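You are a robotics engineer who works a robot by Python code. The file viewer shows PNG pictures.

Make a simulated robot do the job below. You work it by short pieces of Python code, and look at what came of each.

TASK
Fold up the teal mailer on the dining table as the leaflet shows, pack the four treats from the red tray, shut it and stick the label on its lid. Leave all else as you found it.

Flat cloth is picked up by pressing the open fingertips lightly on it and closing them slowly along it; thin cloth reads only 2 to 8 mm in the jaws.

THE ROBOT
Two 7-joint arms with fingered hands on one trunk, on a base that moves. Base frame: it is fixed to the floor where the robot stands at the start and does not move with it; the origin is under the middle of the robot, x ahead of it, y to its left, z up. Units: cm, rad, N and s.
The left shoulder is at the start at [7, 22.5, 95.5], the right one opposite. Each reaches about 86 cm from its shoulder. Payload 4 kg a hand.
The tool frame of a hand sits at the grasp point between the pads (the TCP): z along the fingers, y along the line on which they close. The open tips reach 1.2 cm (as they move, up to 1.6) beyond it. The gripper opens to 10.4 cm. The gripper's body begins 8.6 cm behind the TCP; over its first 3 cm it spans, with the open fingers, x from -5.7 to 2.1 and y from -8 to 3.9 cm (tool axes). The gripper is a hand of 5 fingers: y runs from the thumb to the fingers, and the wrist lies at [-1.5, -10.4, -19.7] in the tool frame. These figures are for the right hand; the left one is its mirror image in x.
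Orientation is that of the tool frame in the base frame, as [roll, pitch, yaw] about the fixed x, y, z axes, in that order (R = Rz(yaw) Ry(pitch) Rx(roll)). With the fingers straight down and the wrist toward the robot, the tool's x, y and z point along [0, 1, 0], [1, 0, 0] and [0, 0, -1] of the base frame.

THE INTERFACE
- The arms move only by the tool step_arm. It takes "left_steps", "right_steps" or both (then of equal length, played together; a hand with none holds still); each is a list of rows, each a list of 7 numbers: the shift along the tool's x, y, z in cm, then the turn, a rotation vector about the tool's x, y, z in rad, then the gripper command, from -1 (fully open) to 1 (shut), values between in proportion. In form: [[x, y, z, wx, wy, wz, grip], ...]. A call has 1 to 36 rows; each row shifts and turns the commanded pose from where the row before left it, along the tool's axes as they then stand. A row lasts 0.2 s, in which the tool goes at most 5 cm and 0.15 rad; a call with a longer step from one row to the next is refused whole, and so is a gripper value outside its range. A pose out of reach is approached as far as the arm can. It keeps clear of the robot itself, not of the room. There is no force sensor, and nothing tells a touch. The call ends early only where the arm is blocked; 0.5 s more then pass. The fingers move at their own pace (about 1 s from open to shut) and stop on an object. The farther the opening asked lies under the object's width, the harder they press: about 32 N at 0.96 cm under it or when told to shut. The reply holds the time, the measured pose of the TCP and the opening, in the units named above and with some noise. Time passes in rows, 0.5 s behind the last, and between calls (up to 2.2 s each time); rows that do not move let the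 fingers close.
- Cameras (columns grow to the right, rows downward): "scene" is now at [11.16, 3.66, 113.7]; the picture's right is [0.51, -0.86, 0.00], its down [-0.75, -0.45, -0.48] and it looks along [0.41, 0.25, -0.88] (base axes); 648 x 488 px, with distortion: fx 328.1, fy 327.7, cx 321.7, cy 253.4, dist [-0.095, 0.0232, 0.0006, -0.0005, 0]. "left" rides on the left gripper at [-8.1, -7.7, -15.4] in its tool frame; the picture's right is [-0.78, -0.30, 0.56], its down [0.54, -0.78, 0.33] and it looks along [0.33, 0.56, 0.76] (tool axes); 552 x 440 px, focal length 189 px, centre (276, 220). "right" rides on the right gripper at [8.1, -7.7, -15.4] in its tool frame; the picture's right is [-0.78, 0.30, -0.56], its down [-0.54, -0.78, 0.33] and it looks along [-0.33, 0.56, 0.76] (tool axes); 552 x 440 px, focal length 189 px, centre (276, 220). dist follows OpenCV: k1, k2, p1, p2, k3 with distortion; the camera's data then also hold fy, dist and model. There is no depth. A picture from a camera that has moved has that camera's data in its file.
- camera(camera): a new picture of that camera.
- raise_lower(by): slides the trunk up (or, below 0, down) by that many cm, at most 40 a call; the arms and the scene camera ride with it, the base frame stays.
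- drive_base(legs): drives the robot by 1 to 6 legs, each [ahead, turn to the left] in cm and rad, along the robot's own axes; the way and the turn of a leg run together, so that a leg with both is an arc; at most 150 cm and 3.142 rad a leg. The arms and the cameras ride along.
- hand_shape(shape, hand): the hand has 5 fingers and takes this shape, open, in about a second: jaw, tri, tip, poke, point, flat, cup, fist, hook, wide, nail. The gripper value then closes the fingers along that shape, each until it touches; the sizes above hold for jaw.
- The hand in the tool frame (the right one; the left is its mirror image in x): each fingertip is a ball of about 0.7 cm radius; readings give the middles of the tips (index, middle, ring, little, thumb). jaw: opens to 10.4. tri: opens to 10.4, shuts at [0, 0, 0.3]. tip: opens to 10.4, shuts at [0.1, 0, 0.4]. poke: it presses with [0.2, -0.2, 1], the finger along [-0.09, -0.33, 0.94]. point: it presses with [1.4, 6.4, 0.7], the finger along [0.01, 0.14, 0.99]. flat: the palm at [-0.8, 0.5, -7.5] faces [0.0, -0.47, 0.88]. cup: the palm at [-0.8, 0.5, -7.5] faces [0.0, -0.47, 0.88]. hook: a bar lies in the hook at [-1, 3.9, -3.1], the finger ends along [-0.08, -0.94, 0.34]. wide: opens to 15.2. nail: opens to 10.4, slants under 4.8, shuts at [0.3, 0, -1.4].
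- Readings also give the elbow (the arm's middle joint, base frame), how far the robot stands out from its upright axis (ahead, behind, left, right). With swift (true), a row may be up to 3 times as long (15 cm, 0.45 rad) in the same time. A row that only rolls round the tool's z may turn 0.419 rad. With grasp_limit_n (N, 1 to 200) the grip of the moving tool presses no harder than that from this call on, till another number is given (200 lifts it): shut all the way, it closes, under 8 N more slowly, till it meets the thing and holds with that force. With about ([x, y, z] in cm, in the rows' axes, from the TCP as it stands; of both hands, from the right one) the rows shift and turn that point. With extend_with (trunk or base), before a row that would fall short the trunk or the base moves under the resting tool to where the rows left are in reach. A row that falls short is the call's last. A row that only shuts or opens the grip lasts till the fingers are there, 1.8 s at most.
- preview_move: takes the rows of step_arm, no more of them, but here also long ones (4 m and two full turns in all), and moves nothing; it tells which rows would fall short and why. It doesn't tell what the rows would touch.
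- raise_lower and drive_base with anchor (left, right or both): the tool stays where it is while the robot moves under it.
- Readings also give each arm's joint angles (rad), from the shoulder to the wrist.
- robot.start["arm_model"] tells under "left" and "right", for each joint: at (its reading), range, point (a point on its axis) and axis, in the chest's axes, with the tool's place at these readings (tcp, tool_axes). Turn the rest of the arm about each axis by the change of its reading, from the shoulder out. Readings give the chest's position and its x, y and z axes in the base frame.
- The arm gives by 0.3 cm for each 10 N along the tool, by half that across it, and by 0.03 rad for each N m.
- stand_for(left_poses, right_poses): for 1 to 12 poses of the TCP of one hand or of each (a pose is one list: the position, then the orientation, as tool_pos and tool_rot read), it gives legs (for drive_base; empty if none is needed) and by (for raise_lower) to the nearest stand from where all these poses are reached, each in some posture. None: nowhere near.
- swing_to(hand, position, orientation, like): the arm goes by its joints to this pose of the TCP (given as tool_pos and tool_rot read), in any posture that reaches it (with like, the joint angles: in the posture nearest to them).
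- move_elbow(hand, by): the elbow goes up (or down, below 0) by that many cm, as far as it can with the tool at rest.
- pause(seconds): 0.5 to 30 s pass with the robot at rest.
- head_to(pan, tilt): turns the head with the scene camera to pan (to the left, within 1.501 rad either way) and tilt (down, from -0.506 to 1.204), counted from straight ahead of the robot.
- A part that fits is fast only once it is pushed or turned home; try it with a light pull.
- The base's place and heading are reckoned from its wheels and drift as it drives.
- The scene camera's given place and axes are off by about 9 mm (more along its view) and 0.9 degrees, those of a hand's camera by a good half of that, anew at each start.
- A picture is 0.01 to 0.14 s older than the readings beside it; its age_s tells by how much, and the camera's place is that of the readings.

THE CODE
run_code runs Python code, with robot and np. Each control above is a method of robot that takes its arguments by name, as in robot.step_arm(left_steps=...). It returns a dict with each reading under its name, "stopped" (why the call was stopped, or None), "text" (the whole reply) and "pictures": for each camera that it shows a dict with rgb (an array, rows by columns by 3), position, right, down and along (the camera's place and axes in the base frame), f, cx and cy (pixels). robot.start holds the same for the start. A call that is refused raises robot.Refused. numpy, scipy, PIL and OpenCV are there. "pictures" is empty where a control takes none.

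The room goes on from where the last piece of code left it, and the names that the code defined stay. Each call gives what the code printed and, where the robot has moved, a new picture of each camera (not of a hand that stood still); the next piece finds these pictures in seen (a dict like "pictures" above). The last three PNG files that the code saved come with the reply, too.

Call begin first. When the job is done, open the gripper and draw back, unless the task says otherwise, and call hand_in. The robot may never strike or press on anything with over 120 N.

Request:
begin()

```text
The code runs in /workdir/runs/start0.
time_s: 0.0
left_tool_pos: [41.62, 46.6, 94.43]
left_tool_rot: [3.141, 0.0, 1.572]
left_gripper_width: 10.37
left_shape: jaw
left_fingertips: [[-0.57, 5.85, 0.25], [1.07, 5.91, 0.3], [2.8, 6.02, -0.01], [4.27, 5.67, -1.83], [-0.03, -5.92, 0.17]]
left_joint angles: [0.387, 1.417, 0.382, 1.927, 1.473, -1.737, 0.3]
left_elbow: [10.51, 55.16, 92.09]
right_tool_pos: [60.95, -2.04, 86.5]
right_tool_rot: [-3.141, 0.001, 1.573]
right_gripper_width: 10.37
right_shape: jaw
right_fingertips: [[0.55, 5.81, 0.32], [-1.15, 5.85, 0.42], [-2.86, 5.91, 0.0], [-4.25, 5.69, -1.88], [-0.04, -5.84, 0.28]]
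right_joint angles: [1.698, 0.332, -1.412, 1.539, -2.056, 1.534, -1.965]
right_elbow: [38.6, -31.51, 99.98]
trunk travel left (down, up): [-45.0, 49.0]
robot x, y, heading: [-0.14, 0.11, -0.001]
stands out: [68.6, 27.0, 61.8, 38.2]
chest position: [-0.08, -0.03, 95.39]
chest axes: [[1.0, 0.0, -0.0001], [0.0, 1.0, -0.0002], [0.0001, 0.0002, 1.0]]
head pan, tilt: [0.538, 1.066]
at 0 s; pictures: scene, right, left
```

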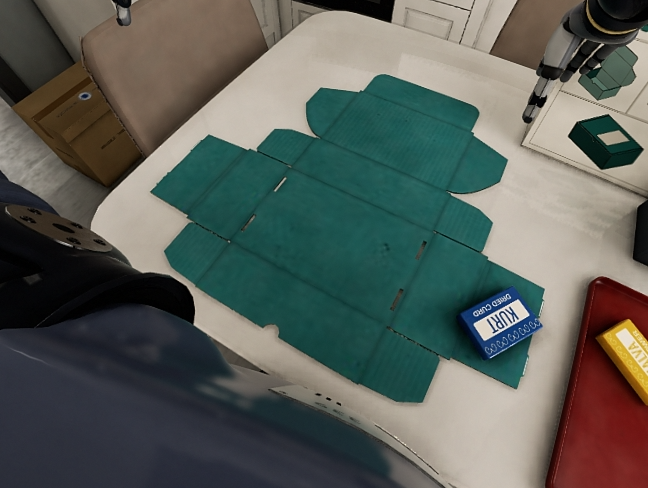

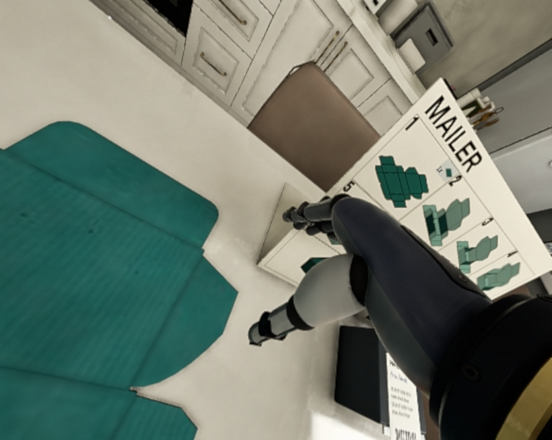

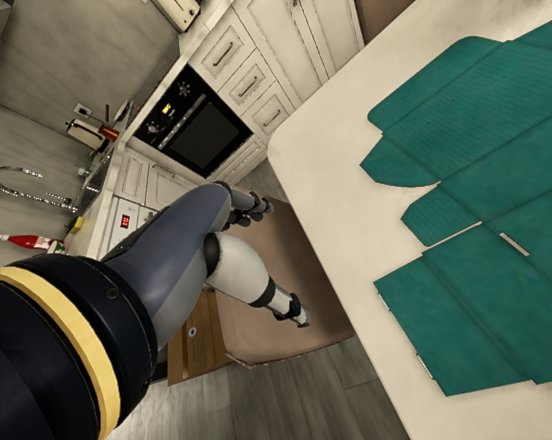

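```python
import numpy as np, cv2, json
from PIL import Image
print(robot.start.keys())
print({k:(v if k!='rgb' else v.shape) for k,v in robot.start['pictures']['scene'].items()})
print(json.dumps(robot.start['arm_model'],default=str))
def save(p,name,scale=2,crop=None):
    im=p['rgb'] if isinstance(p,dict) else p
    if crop is not None:
        im=im[crop[1]:crop[3],crop[0]:crop[2]]
    im=cv2.resize(im,None,fx=scale,fy=scale,interpolation=cv2.INTER_CUBIC)
    Image.fromarray(im).save(name)
P0=robot.start['pictures']['scene']
r=robot.head_to(pan=-0.3,tilt=0.9)
print(r['text'])
P1=robot.camera(camera='scene')['pictures']['scene']
save(P1,'a.png')
r=robot.head_to(pan=0.0,tilt=0.6)
P2=robot.camera(camera='scene')['pictures']['scene']
save(P2,'b.png')
save(P0,'c.png')
```

```text
dict_keys(['stopped', 'text', 'time_s', 'left_tool_pos', 'left_tool_rot', 'left_gripper_width', 'left_shape', 'left_fingertips', 'left_joint angles', 'left_elbow', 'right_tool_pos', 'right_tool_rot', 'right_gripper_width', 'right_shape', 'right_fingertips', 'right_joint angles', 'right_elbow', 'trunk travel left (down, up)', 'robot x, y, heading', 'stands out', 'chest position', 'chest axes', 'head pan, tilt', 'pictures', 'arm_model'])
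{'position': array([ 11.16,   3.66, 113.7 ]), 'right': array([ 5.125e-01, -8.587e-01,  1.000e-04]), 'down': array([-0.7519, -0.4488, -0.4829]), 'along': array([ 0.4147,  0.2474, -0.8757]), 'f': 328.1, 'cx': 321.7, 'cy': 253.4, 'fy': 327.7, 'dist': array([-0.095 ,  0.0232,  0.0006, -0.0005,  0.    ]), 'model': 'radial', 'age_s': 0.033, 'rgb': (488, 648, 3)}
{"left": {"at": [0.38781, 1.41686, 0.3831, 1.92737, 1.47306, -1.73608, 0.2995], "range": [[-1.15192, 2.96706], [-0.40143, 2.56563], [-2.56563, 2.56563], [0.03491, 2.51327], [-2.86234, 2.86234], [-2.00713, 2.00713], [-3.00197, 3.00197]], "point": [[6.99, 15.48, 0.01], [6.99, 22.48, 0.01], [7.56, 32.27, -1.39], [10.34, 55.21, -3.28], [17.43, 54.21, 3.87], [31.21, 48.07, 18.6], [34.52, 48.07, 14.2]], "axis": [[0.0, -1.0, -0.0002], [0.9257, -0.0001, 0.3783], [-0.058, -0.9882, 0.1418], [0.6927, -0.1421, -0.7071], [-0.6534, 0.2913, -0.6987], [-0.2362, -0.9554, -0.1774], [-0.6019, 0.0005, 0.7986]], "slides": [false, false, false, false, false, false, false], "tcp": [41.65, 46.56, -1.13], "tool_axes": [[0.0007, 1.0, -0.0002], [1.0, -0.0007, 0.0001], [0.0001, -0.0002, -1.0]]}, "right": {"at": [1.69855, 0.33231, -1.41232, 1.5399, -2.056, 1.5338, -1.96437], "range": [[-1.15192, 2.96706], [-0.40143, 2.56563], [-2.56563, 2.56563], [0.03491, 2.51327], [-2.86234, 2.86234], [-2.00713, 2.00713], [-3.00197, 3.00197]], "point": [[6.99, -15.52, 0.0], [6.99, -22.52, 0.0], [16.27, -25.75, 1.2], [38.53, -31.42, 4.38], [43.64, -22.97, 6.6], [50.55, -3.51, 10.85], [53.86, -3.51, 6.45]], "axis": [[0.0, -1.0, -0.0002], [0.1275, 0.0002, -0.9918], [0.9376, -0.3262, 0.1205], [-0.177, -0.1494, 0.9728], [0.3281, 0.9229, 0.2015], [-0.7383, 0.3836, -0.5548], [0.601, 0.0008, -0.7992]], "slides": [false, false, false, false, false, false, false], "tcp":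 [60.98, -2.0, -8.88], "tool_axes": [[-0.0004, 1.0, 0.0007], [1.0, 0.0004, -0.001], [-0.001, 0.0007, -1.0]]}}
time_s: 1.6
left_tool_pos: [41.62, 46.6, 94.43]
left_tool_rot: [3.141, 0.0, 1.572]
left_gripper_width: 10.37
left_shape: jaw
left_fingertips: [[-0.57, 5.85, 0.25], [1.07, 5.91, 0.3], [2.8, 6.02, -0.01], [4.27, 5.67, -1.83], [-0.03, -5.92, 0.17]]
left_joint angles: [0.387, 1.417, 0.382, 1.927, 1.473, -1.737, 0.3]
left_elbow: [10.51, 55.16, 92.09]
right_tool_pos: [60.95, -2.04, 86.49]
right_tool_rot: [-3.141, 0.001, 1.573]
right_gripper_width: 10.37
right_shape: jaw
right_fingertips: [[0.55, 5.81, 0.32], [-1.15, 5.85, 0.42], [-2.86, 5.91, 0.0], [-4.25, 5.69, -1.88], [-0.04, -5.84, 0.28]]
right_joint angles: [1.698, 0.332, -1.412, 1.539, -2.056, 1.534, -1.965]
right_elbow: [38.6, -31.51, 99.98]
trunk travel left (down, up): [-45.0, 49.0]
robot x, y, heading: [-0.14, 0.11, -0.001]
stands out: [68.6, 27.0, 61.8, 38.2]
chest position: [-0.08, -0.03, 95.39]
chest axes: [[1.0, 0.0, -0.0001], [0.0, 1.0, -0.0002], [0.0001, 0.0002, 1.0]]
head pan, tilt: [-0.298, 0.901]
at 3 s; pictures: scene, a.png, b.png, c.png
```

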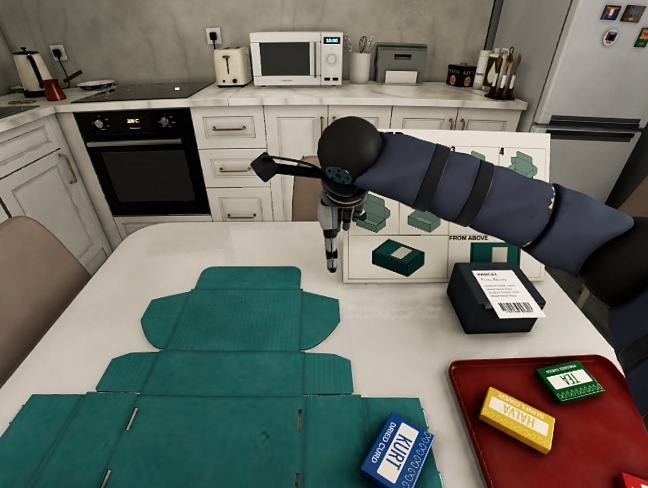

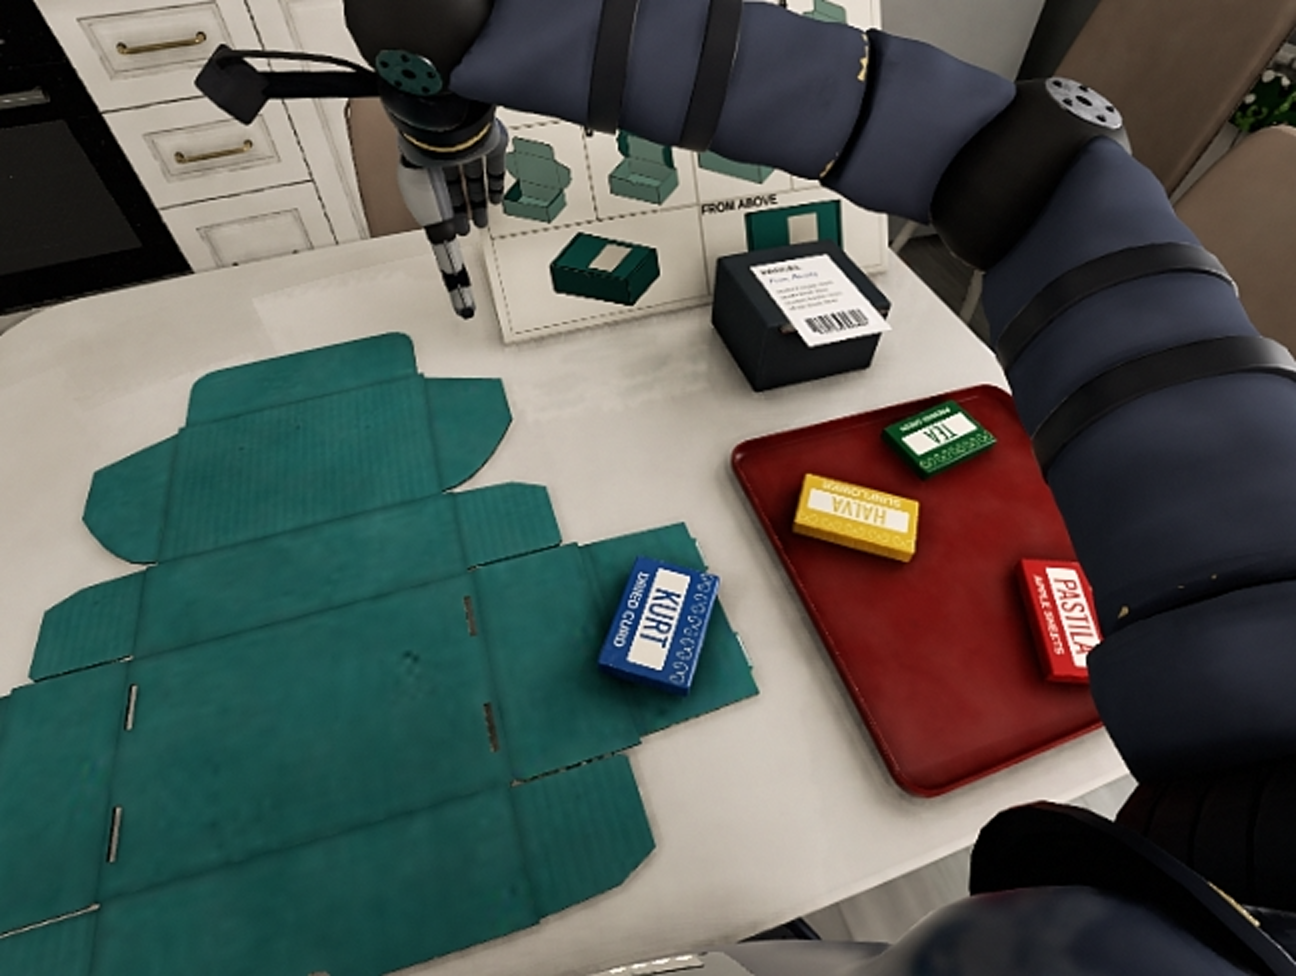

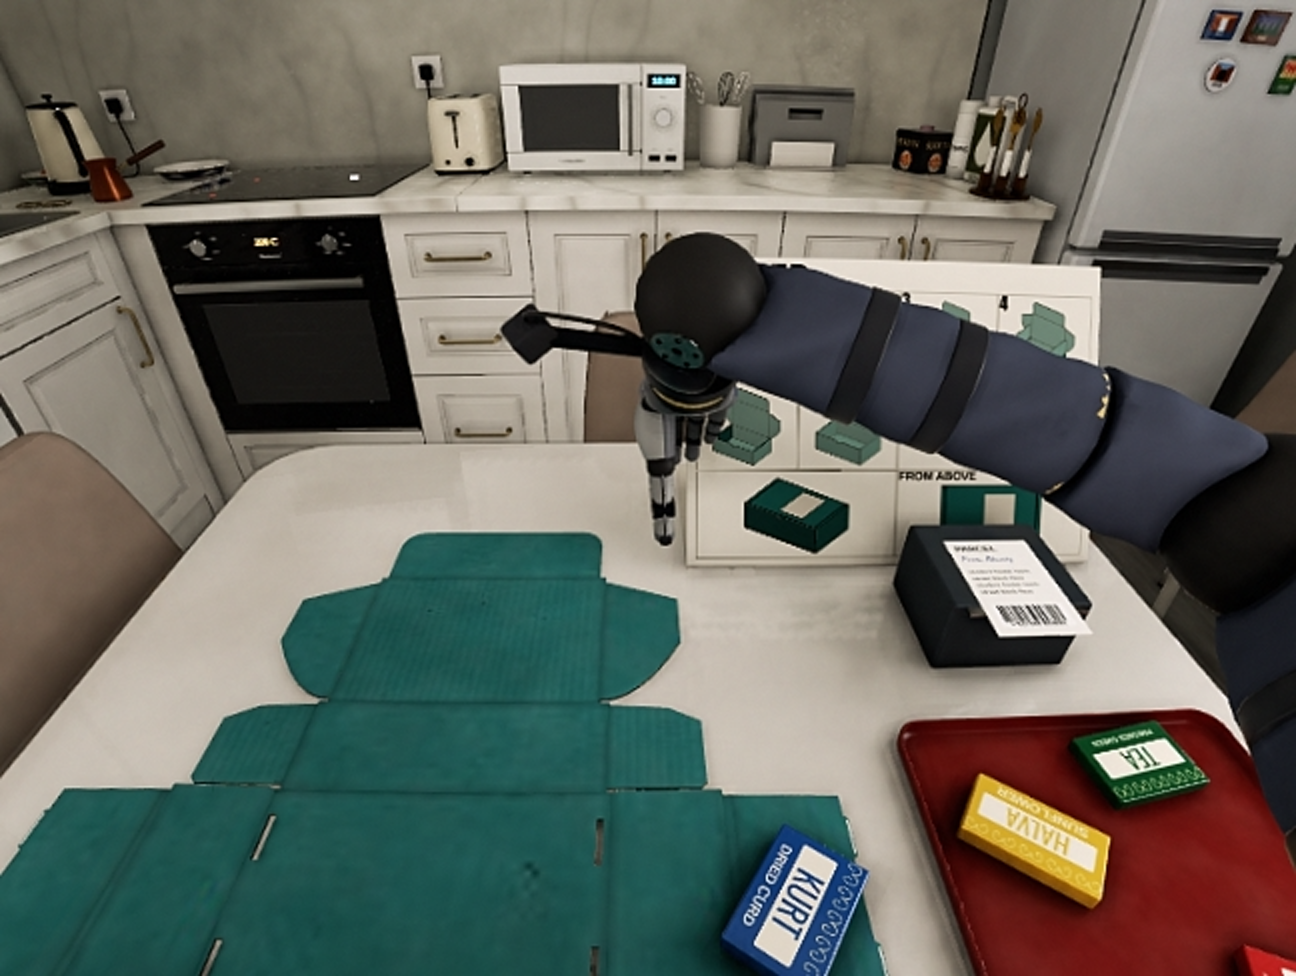

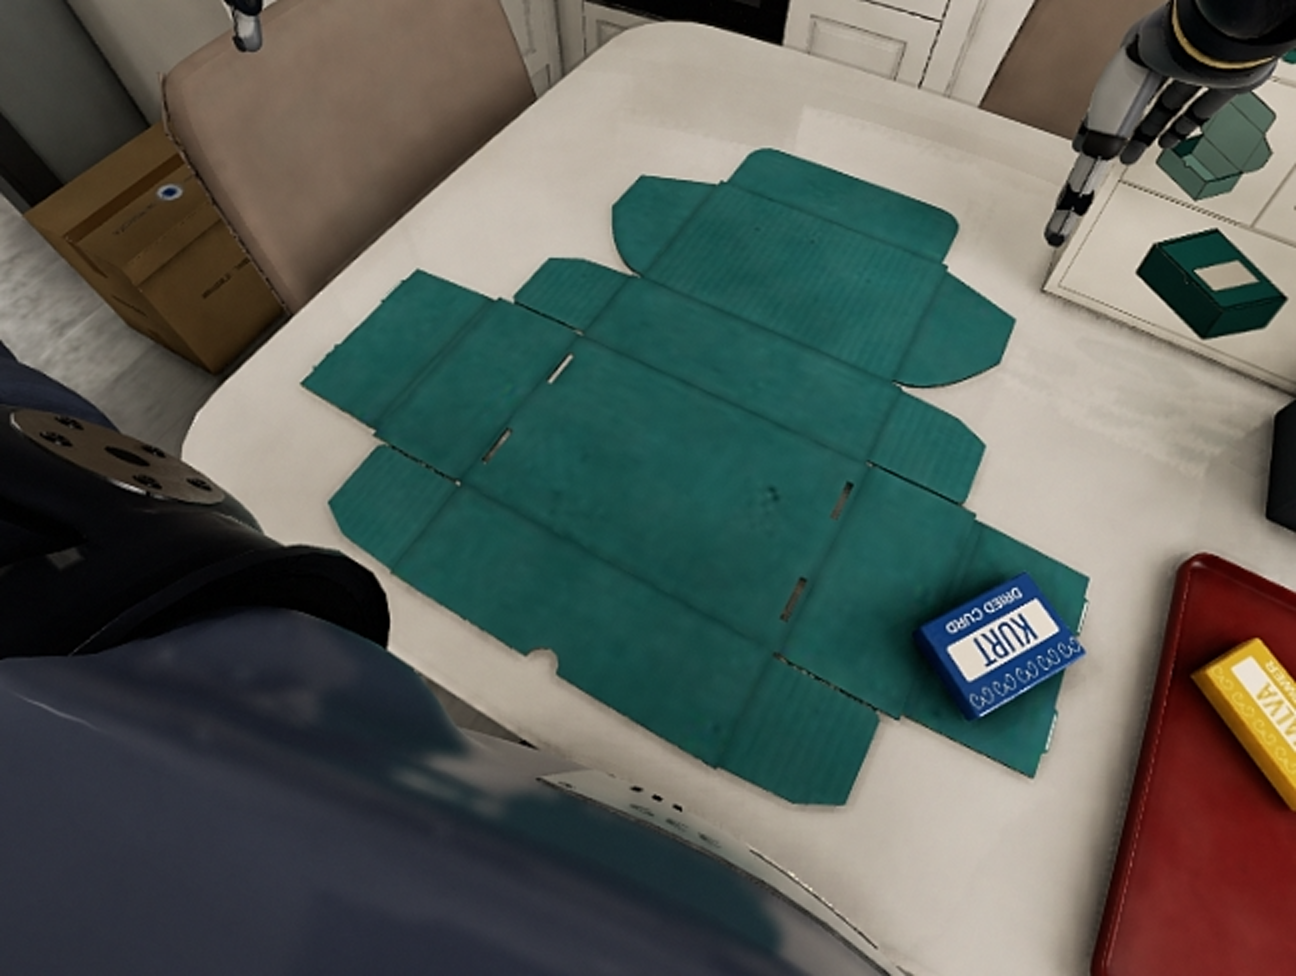

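```python
from scipy.spatial.transform import Rotation as Rot
np.set_printoptions(precision=2,suppress=True,linewidth=150)
ST={}
def upd(r):
    for k,v in r.items():
        if k not in('pictures','text'): ST[k]=v
    return r
upd(robot.start); upd(r)
def rpy2R(a): return Rot.from_euler('xyz',a).as_matrix()
def R2rpy(R): return Rot.from_matrix(R).as_euler('xyz')
def pose(h): return np.array(ST[h+'_tool_pos'],float), rpy2R(ST[h+'_tool_rot'])
def brief():
    for h in('left','right'):
        print(h,np.array(ST[h+'_tool_pos']),np.round(ST[h+'_tool_rot'],3).tolist(),'w',ST[h+'_gripper_width'],ST[h+'_shape'],'q',ST[h+'_joint angles'],'elb',ST[h+'_elbow'])
    print('t',ST['time_s'],'stopped',ST.get('stopped'),'chest',ST['chest position'],'base',ST['robot x, y, heading'])
def proj(P,X):
    X=np.atleast_2d(np.array(X,float))-P['position']
    x=X@P['right'];y=X@P['down'];z=X@P['along']
    x=x/z;y=y/z
    if 'dist' in P and P['dist'] is not None:
        k1,k2,p1,p2,k3=P['dist'];r2=x*x+y*y
        d=1+k1*r2+k2*r2**2+k3*r2**3
        x,y=x*d+2*p1*x*y+p2*(r2+2*x*x), y*d+p1*(r2+2*y*y)+2*p2*x*y
    return np.stack([P['f']*x+P['cx'],P.get('fy',P['f'])*y+P['cy']],1)
def ray(P,u,v):
    x=(u-P['cx'])/P['f'];y=(v-P['cy'])/P.get('fy',P['f'])
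    if 'dist' in P and P['dist'] is not None:
        k1,k2,p1,p2,k3=P['dist'];x0,y0=x,y
        for i in range(30):
            r2=x*x+y*y;d=1+k1*r2+k2*r2**2+k3*r2**3
            x,y=(x0-2*p1*x*y-p2*(r2+2*x*x))/d,(y0-p1*(r2+2*y*y)-2*p2*x*y)/d
    d=x*np.array(P['right'])+y*np.array(P['down'])+np.array(P['along'])
    return d/np.linalg.norm(d)
def onz(P,u,v,z):
    d=ray(P,u,v);o=np.array(P['position']);return o+d*(z-o[2])/d[2]
def tri(obs):
    A=np.zeros((3,3));b=np.zeros(3)
    for P,u,v in obs:
        d=ray(P,u,v);M=np.eye(3)-np.outer(d,d);A+=M;b+=M@P['position']
    X=np.linalg.solve(A,b)
    res=[np.linalg.norm(np.cross(X-P['position'],ray(P,u,v))) for P,u,v in obs]
    return X,np.array(res)
GR={'left':-1.0,'right':-1.0}
def mkrows(h,wps,step=3.0,rstep=0.12,start=None):
    # wps: list of (pos,R,grip[,n])
    p,R=pose(h) if start is None else start
    rows=[]
    for w in wps:
        p1=p if w[0] is None else np.array(w[0],float);R1=R if w[1] is None else w[1];g=w[2]
        rv=Rot.from_matrix(R.T@R1).as_rotvec()
        n=max(1,int(np.ceil(max(np.linalg.norm(p1-p)/step,np.linalg.norm(rv)/rstep))))
        if len(w)>3: n=max(n,w[3])
        Rc=R.copy()
        for i in range(n):
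            d=Rc.T@((p1-p)/n)
            rows.append([*d,*(rv/n),g])
            Rc=Rc@Rot.from_rotvec(rv/n).as_matrix()
        p,R=p1,R1
    return [[float(x) for x in r] for r in rows]
def run(h,rows,**kw):
    r=None
    for i in range(0,len(rows),36):
        r=upd(robot.step_arm(**{h+'_steps':rows[i:i+36]},**kw))
        if r['stopped']: print('STOPPED',r['stopped']);break
    GR[h]=rows[-1][6]
    return r
def go(h,p=None,R=None,g=None,step=3.0,rstep=0.12,n=1,**kw):
    g=GR[h] if g is None else g
    return run(h,mkrows(h,[(p,R,g,n)],step,rstep),**kw)
def cam(c): 
    r=robot.camera(camera=c); return r['pictures'][c]
def look(pan,tilt):
    upd(robot.head_to(pan=pan,tilt=tilt)); return cam('scene')
RD=np.array([[0,1,0],[1,0,0],[0,0,-1.]]).T
def Rz(a): return Rot.from_euler('z',a).as_matrix()
def Ry(a): return Rot.from_euler('y',a).as_matrix()
def Rx(a): return Rot.from_euler('x',a).as_matrix()
rows=mkrows('right',[([55,-10,98],RD,-1),([42,-44,98],RD,-1)])
print(robot.preview_move(right_steps=rows)['text'])
```

```text
every row is in reach
right fingertips at the last pose, as now bent (base frame): [[47.8, -43.4, 97.8], [47.9, -45.1, 97.7], [47.9, -46.8, 98.0], [47.7, -48.3, 99.9], [36.1, -44.0, 97.9]]
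at 3 s; pictures: scene
```

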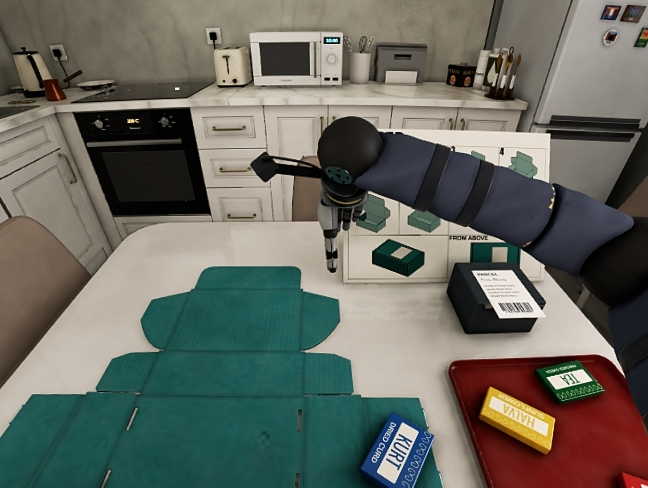

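```python
PL0=robot.start['pictures']['left'];PR0=robot.start['pictures']['right']
# triangulate a corner of the left wing, etc.
print(tri([(P0,208,135),(PL0,373,283)]))
print(tri([(P0,150.5,192),(PL0,445,395)]))
print(tri([(P0,507,159.5),(PR0,238,290),(P2,339,299)]))
r=run('right',mkrows('right',[([52,-8,100],RD,-1),([42,-40,100],RD,-1)]))
brief()
P3=look(-0.3,0.55)
save(P3,'a.png',4,(200,100,480,320))
P4=look(-0.45,1.0)
save(P4,'b.png',2)
```

```text
(array([38.08, 41.63, 76.89]), array([0.09, 0.09]))
(array([24.75, 41.35, 76.52]), array([0.09, 0.09]))
(array([58.35, -2.87, 77.63]), array([0.66, 0.24, 0.51]))
left [41.62 46.6  94.43] [3.141, 0.0, 1.572] w 10.37 jaw q [0.387, 1.414, 0.384, 1.927, 1.471, -1.737, 0.298] elb [10.51, 55.16, 92.09]
right [ 41.92 -39.97 100.01] [3.14, -0.001, 1.574] w 10.36 jaw q [1.883, 1.412, -1.058, 1.943, -1.55, 1.761, -2.623] elb [13.48, -54.98, 98.58]
t 6.8 stopped None chest [-0.08, -0.05, 95.43] base [-0.14, 0.11, -0.001]
at 9 s; pictures: scene, right, a.png, b.png
```

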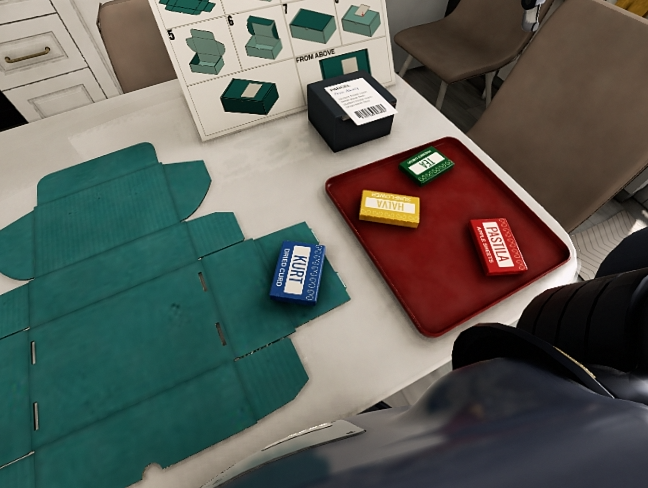

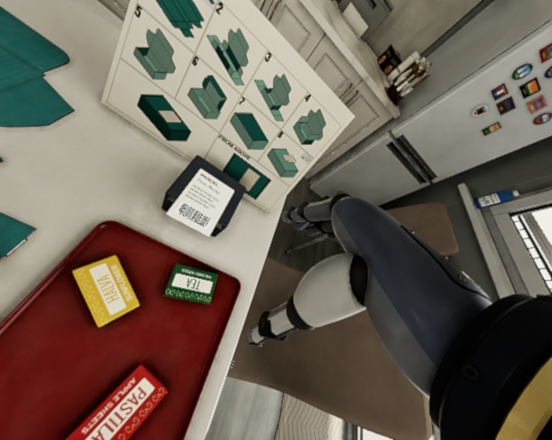

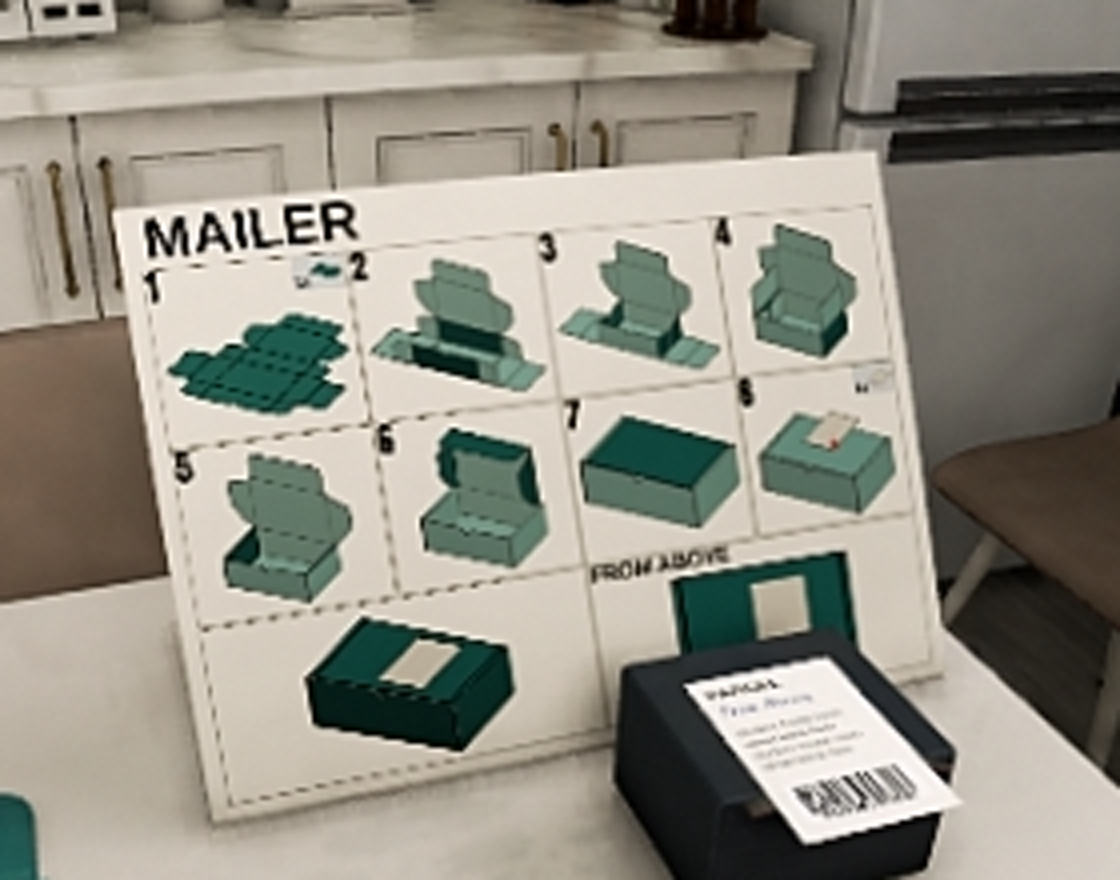

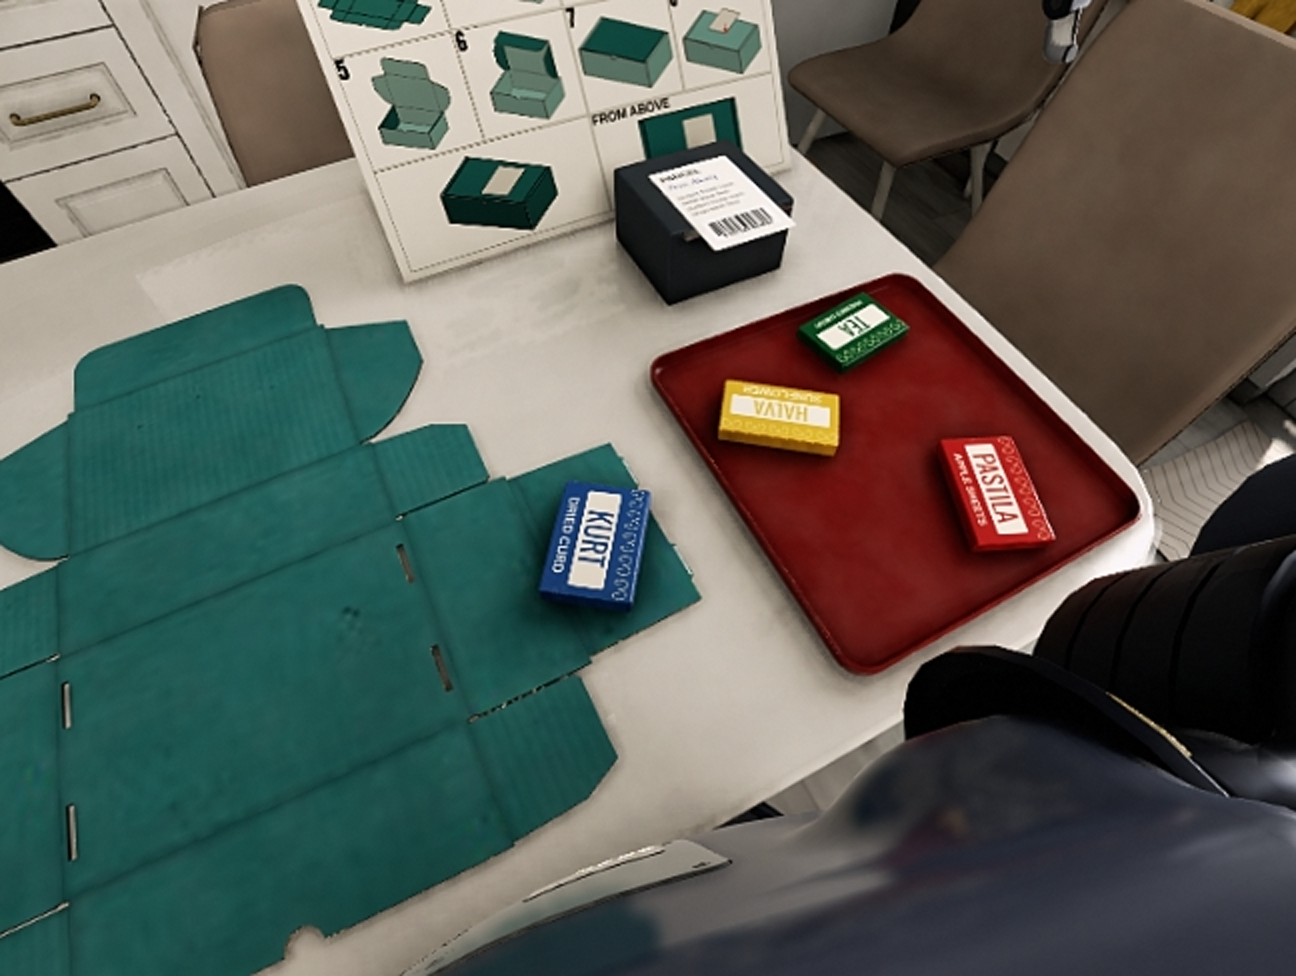

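```python
PR1=seen['right']
print('leaf BL',tri([(P3,253.2,305.7),(PR1,101,102),(PR0,258,264)]))
print('leaf TR',tri([(P3,419,138),(PR1,354,116)]))
print('leaf TL',tri([(P3,228.5,152),(PR0,441,78)]))
for nm,uv in dict(BL=(253.2,305.7),BR=(436,269.5)).items(): print(nm,onz(P3,*uv,76))
for nm,uv in dict(trayFL=(326,185),trayFR=(449,136),trayNR=(570,252),trayNL=(430,337),disp=(335,151),disp2=(390,134)).items(): print(nm,onz(P4,*uv,76.5))
for k in ('position','right','down','along'): print(k,PR1[k])
```

```text
leaf BL (array([63.08, -4.89, 76.92]), array([1.14, 1.09, 0.16]))
leaf TR (array([ 79.77, -46.24, 102.02]), array([0.91, 0.91]))
leaf TL (array([ 79.16,  -4.78, 102.17]), array([0.8, 0.8]))
BL [65.91 -4.64 76.  ]
BR [ 66.24 -46.58  76.  ]
trayFL [ 45.13 -20.1   76.5 ]
trayFR [ 46.8  -46.17  76.5 ]
trayNR [ 18.42 -46.38  76.5 ]
trayNL [ 17.5  -20.37  76.5 ]
disp [ 51.81 -25.12  76.5 ]
disp2 [ 51.76 -36.4   76.5 ]
position [ 34.3  -31.76 115.56]
right [ 0.3  -0.78  0.56]
down [-0.78 -0.54 -0.33]
along [ 0.55 -0.33 -0.76]
at 9 s; pictures: none, as the robot has not moved
```

```python
def topview(P,z,x0,x1,y0,y1,s=14,grid=5,name=None):
    xs=np.arange(x1,x0,-1/s);ys=np.arange(y1,y0,-1/s)
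    Y,X=np.meshgrid(ys,xs)
    pts=np.stack([X.ravel(),Y.ravel(),np.full(X.size,z)],1)
    uv=proj(P,pts).astype(np.float32)
    bad=((pts-P['position'])@P['along'])<=1
    uv[bad]=-10
    im=cv2.remap(P['rgb'],uv[:,0].reshape(X.shape),uv[:,1].reshape(X.shape),cv2.INTER_CUBIC)
    im=np.ascontiguousarray(im)
    if grid:
        ov=im.copy()
        for gx in np.arange(np.ceil(x0/grid)*grid,x1,grid):
            v=int(round((x1-gx)*s));cv2.line(ov,(0,v),(im.shape[1],v),(255,255,0),1)
        for gy in np.arange(np.ceil(y0/grid)*grid,y1,grid):
            u=int(round((y1-gy)*s));cv2.line(ov,(u,0),(u,im.shape[0]),(255,255,0),1)
        im=cv2.addWeighted(ov,0.3,im,0.7,0)
        for gx in np.arange(np.ceil(x0/grid)*grid,x1,grid):
            v=int(round((x1-gx)*s));cv2.putText(im,'%g'%gx,(2,v-2),0,0.45,(255,0,255),1)
        for gy in np.arange(np.ceil(y0/grid)*grid,y1,grid):
            u=int(round((y1-gy)*s));cv2.putText(im,'%g'%gy,(u+2,12),0,0.45,(255,0,255),1)
    if name: Image.fromarray(im).save(name)
    return im
P5=look(0.25,1.05)
topview(P5,76.3,10,75,-22,50,s=18,name='a.png')
save(P5,'b.png')
```

```text
at 11 s; pictures: scene, a.png, b.png
```

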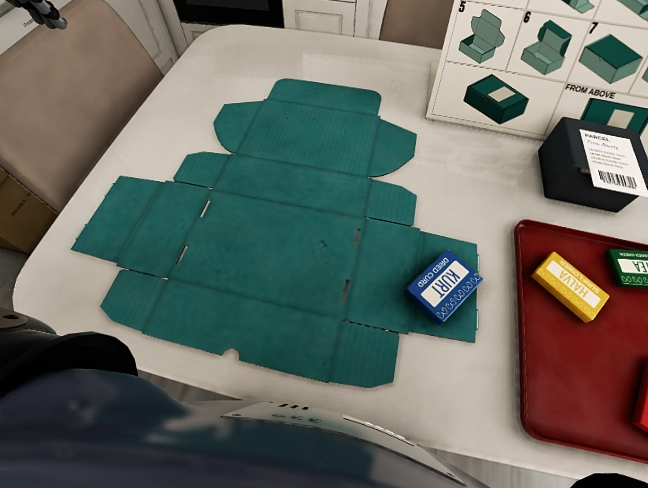

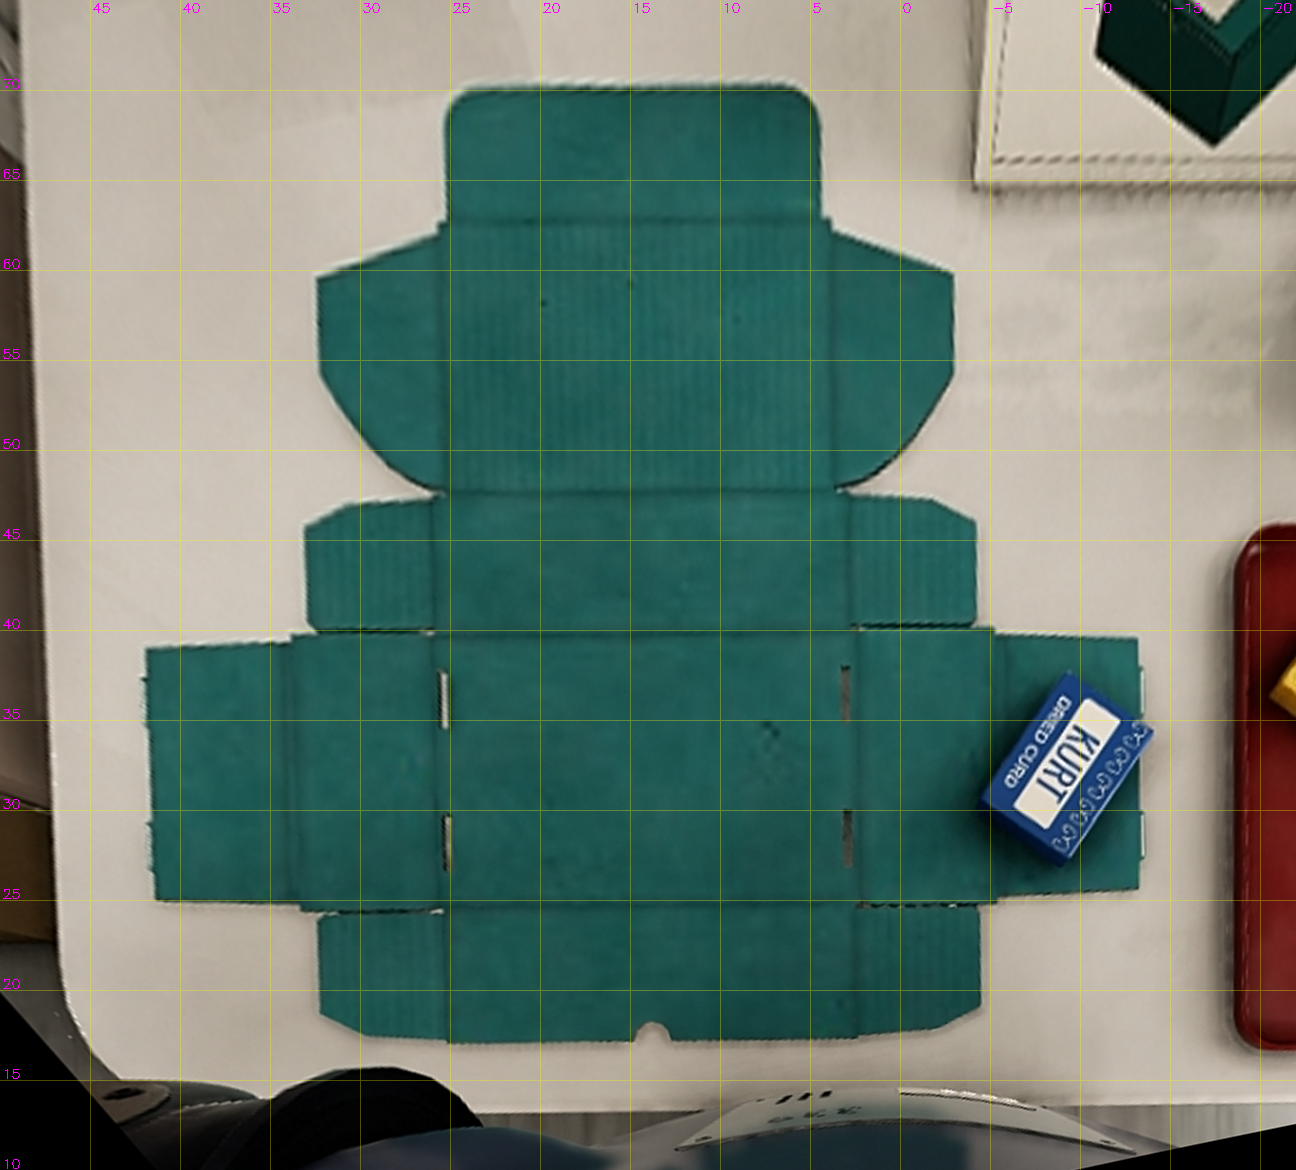

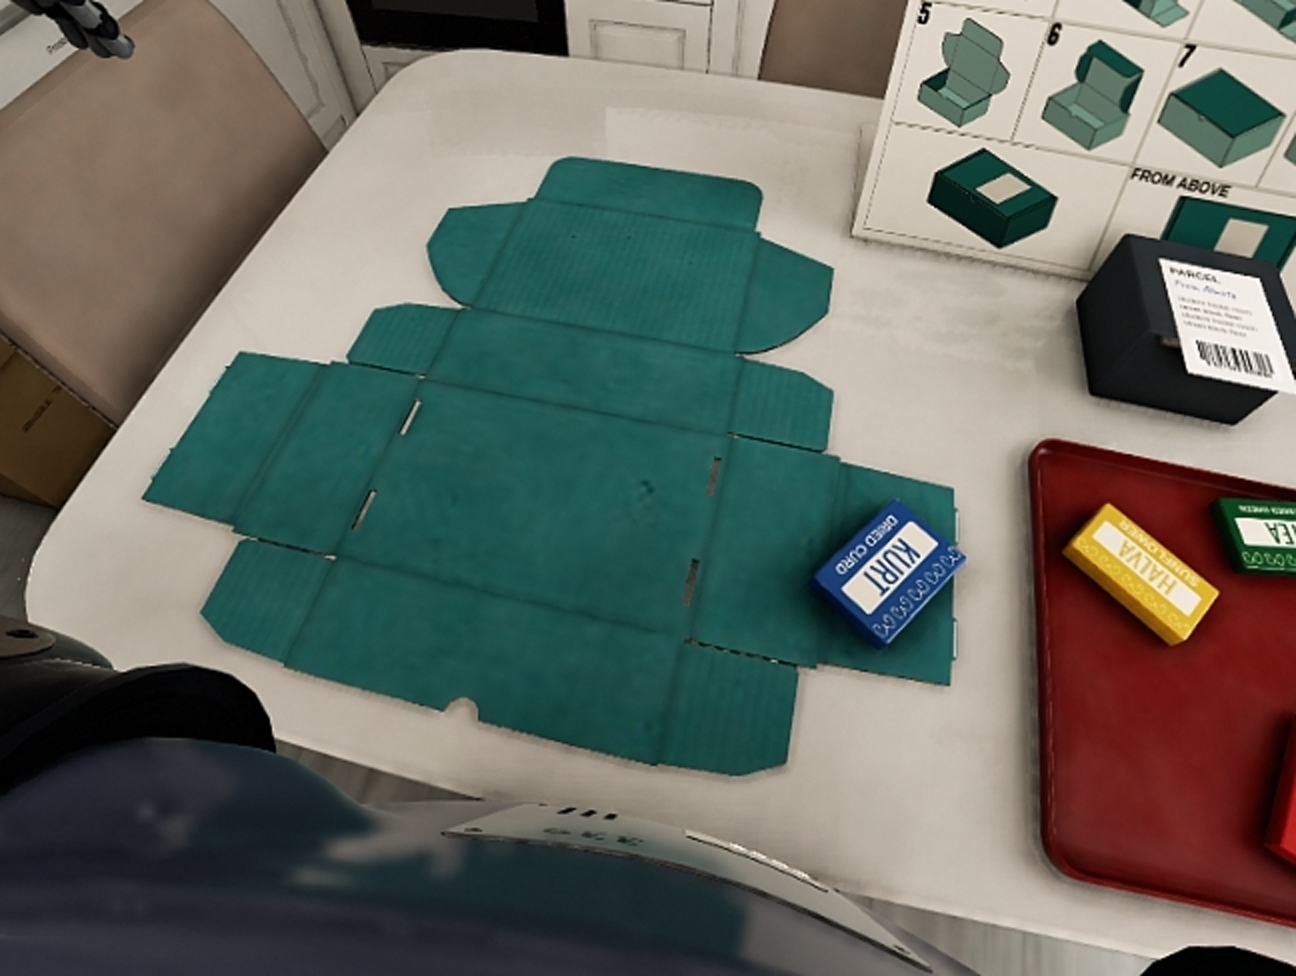

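```python
AM=robot.start['arm_model']
def fk(h,q,full=False):
    m=AM[h];R=np.eye(3);t=np.zeros(3);pts=[];axs=[]
    for i in range(7):
        a=np.array(m['axis'][i]);a=a/np.linalg.norm(a);p=np.array(m['point'][i])
        pts.append(R@p+t);axs.append(R@a)
        Ri=Rot.from_rotvec(a*(q[i]-m['at'][i])).as_matrix()
        t=R@(p-Ri@p)+t;R=R@Ri
    p=R@np.array(m['tcp'])+t;Rt=R@np.array(m['tool_axes']).T
    return (p,Rt,np.array(pts),np.array(axs)) if full else (p,Rt)
p,R=fk('right',ST['right_joint angles']);print(p+ST['chest position'],R2rpy(R))
CAL=[]
def snap(c):
    P=cam(c);P['name']=c
    if c!='scene': P['tool']=pose(c)
    else: P['head']=ST['head pan, tilt']
    return P
for P,c in ((P0,'scene'),(P1,'scene'),(P2,'scene'),(P3,'scene'),(P4,'scene'),(P5,'scene'),(PL0,'left'),(PR0,'right'),(PR1,'right')):
    P['name']=c;CAL.append(P)
rows=mkrows('right',[([58,-30,97],RD,-1)])
print(robot.preview_move(right_steps=rows)['text'])
upd(robot.raise_lower(by=12));brief()
CAL.append(snap('left'));CAL.append(snap('right'))
look(0.1,1.1);CAL.append(snap('scene'))
```

```text
[ 41.99 -39.95 100.02] [-3.14 -0.    1.57]
every row is in reach
right fingertips at the last pose, as now bent (base frame): [[63.8, -29.5, 96.8], [63.9, -31.2, 96.7], [63.9, -32.9, 97.1], [63.7, -34.4, 98.9], [52.1, -30.1, 96.9]]
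left [ 41.67  46.54 106.26] [3.141, 0.0, 1.572] w 10.37 jaw q [0.4, 1.422, 0.372, 1.923, 1.478, -1.735, 0.3] elb [10.45, 54.87, 104.46]
right [ 42.11 -39.85 111.99] [-3.141, 0.001, 1.573] w 10.36 jaw q [1.991, 1.412, -1.173, 1.936, -1.539, 1.749, -2.621] elb [13.13, -54.62, 110.82]
t 12.9 stopped None chest [0.08, -0.13, 107.3] base [-0.14, 0.11, -0.001]
at 14 s; pictures: scene, right, left
```

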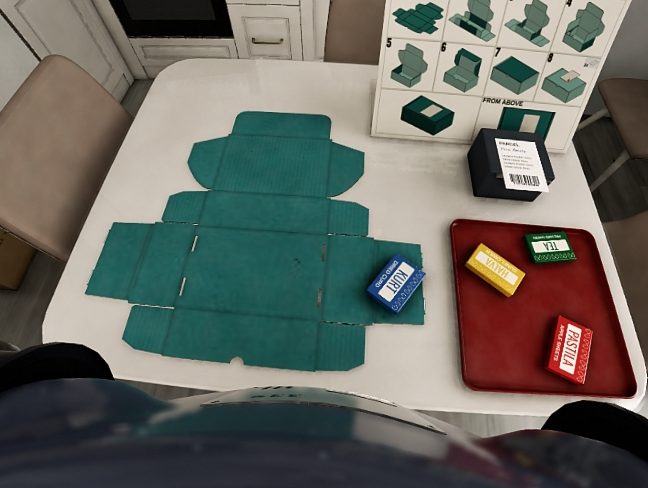

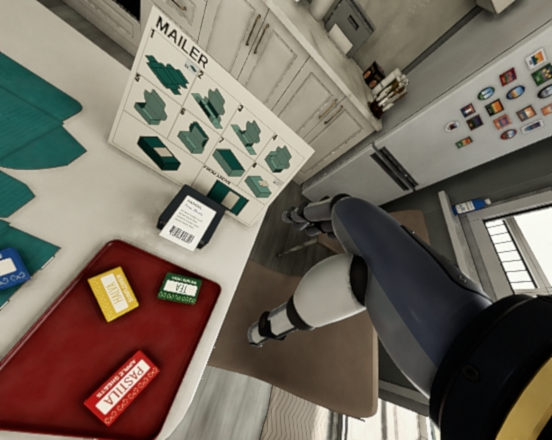

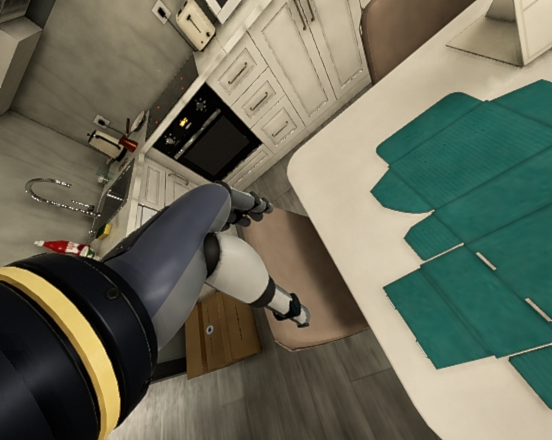

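```python
Pa=look(1.5,0.5);Pb=look(-1.5,0.5)
Image.fromarray(np.hstack([Pa['rgb'],Pb['rgb']])).save('a.png')
look(0.1,1.1)
rows=mkrows('right',[([36,-38,104],Rz(-1.2)@RD,-1)])
print(robot.preview_move(right_steps=rows)['text'])
rows=mkrows('left',[([36,38,104],Rz(1.2)@RD,-1)])
print(robot.preview_move(left_steps=rows)['text'])
```

```text
every row is in reach
right fingertips at the last pose, as now bent (base frame): [[38.6, -43.1, 103.7], [37.0, -43.8, 103.6], [35.4, -44.4, 104.0], [34.0, -44.8, 105.9], [33.8, -32.4, 103.8]]
every row is in reach
left fingertips at the last pose, as now bent (base frame): [[38.6, 43.2, 103.6], [37.1, 43.9, 103.5], [35.5, 44.6, 103.9], [34.0, 44.8, 105.8], [33.8, 32.5, 103.7]]
at 21 s; pictures: scene, a.png
```

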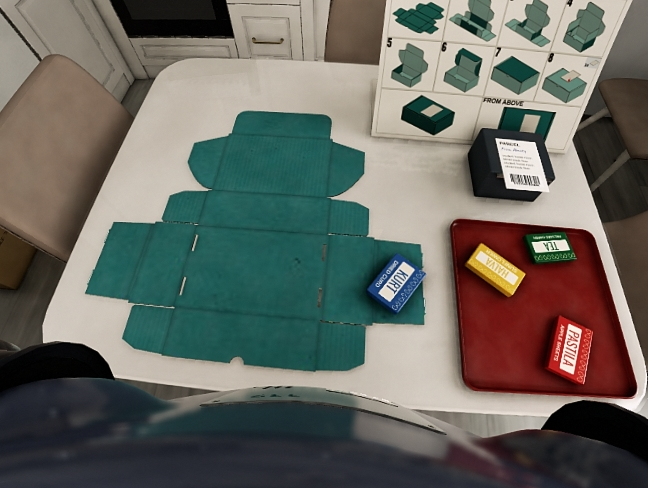

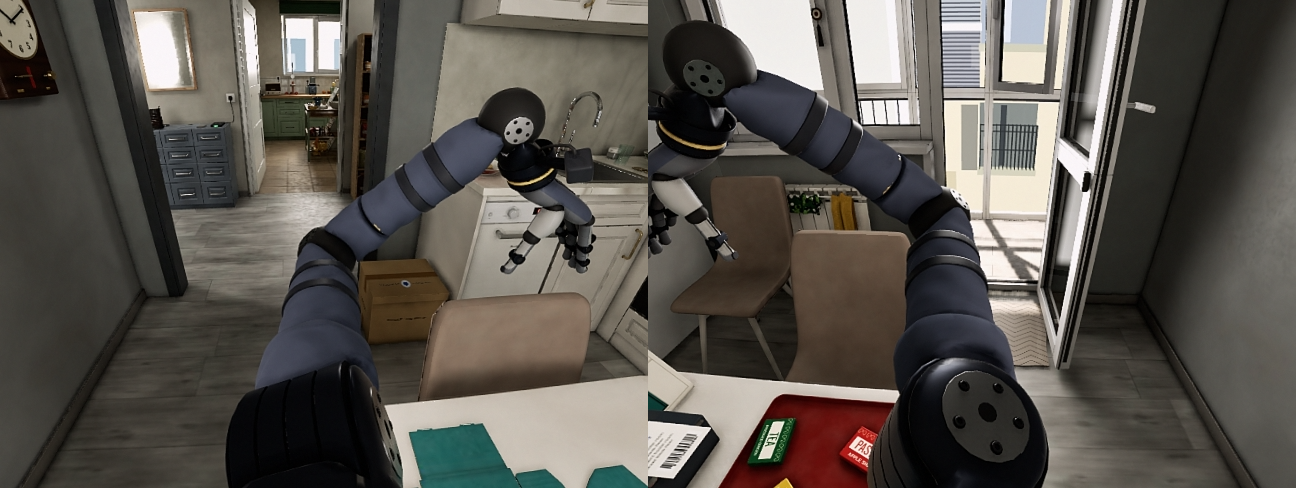

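```python
print(onz(Pa,145,297,0),onz(Pa,20,470,0),onz(Pb,492,305,0),onz(Pb,640,465,0))
Pc=CAL[-1]
print('left chair top near',tri([(Pa,445,301),(P0,82,38)]))
print('table corners',[onz(Pc,*uv,76) for uv in [(44,330),(165,66),(200,59),(350,64),(575,160),(646,390),(520,416),(120,380)]])
```

```text
[-101.73  195.77    0.  ] [-107.52   80.82    0.  ] [ -94.45 -186.19    0.  ] [-116.27  -82.63    0.  ]
left chair top near (array([37.74, 65.7 , 87.17]), array([0.54, 0.54]))
table corners [array([18.83, 45.91, 76.  ]), array([86.58, 48.38, 76.  ]), array([89.93, 39.98, 76.  ]), array([90.65,  1.37, 76.  ]), array([ 64.41, -48.16,  76.  ]), array([ 18.85, -47.5 ,  76.  ]), array([ 14.1 , -27.14,  76.  ]), array([13.24, 30.45, 76.  ])]
at 21 s; pictures: none, as the robot has not moved
```

```python
r=upd(robot.drive_base(legs=[[-18,0],[0,-0.6],[-24.8,0],[0,0.6],[25.5,0]]))
brief()
Ps=look(0.0,1.0)
topview(Ps,76.3,10,75,-22,50,s=14,name='a.png')
```

```text
left [ 30.11  59.9  106.28] [-3.139, 0.0, 1.551] w 10.37 jaw q [0.403, 1.426, 0.368, 1.923, 1.48, -1.733, 0.3] elb [-1.05, 69.07, 103.81]
right [ 28.97 -26.66 112.1 ] [-3.139, -0.004, 1.554] w 10.36 jaw q [1.988, 1.412, -1.168, 1.934, -1.536, 1.749, -2.623] elb [-0.48, -41.05, 110.99]
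t 29.0 stopped None chest [-12.43, 13.93, 107.27] base [-12.27, 14.11, -0.018]
at 30 s; pictures: scene, right, left, a.png
```

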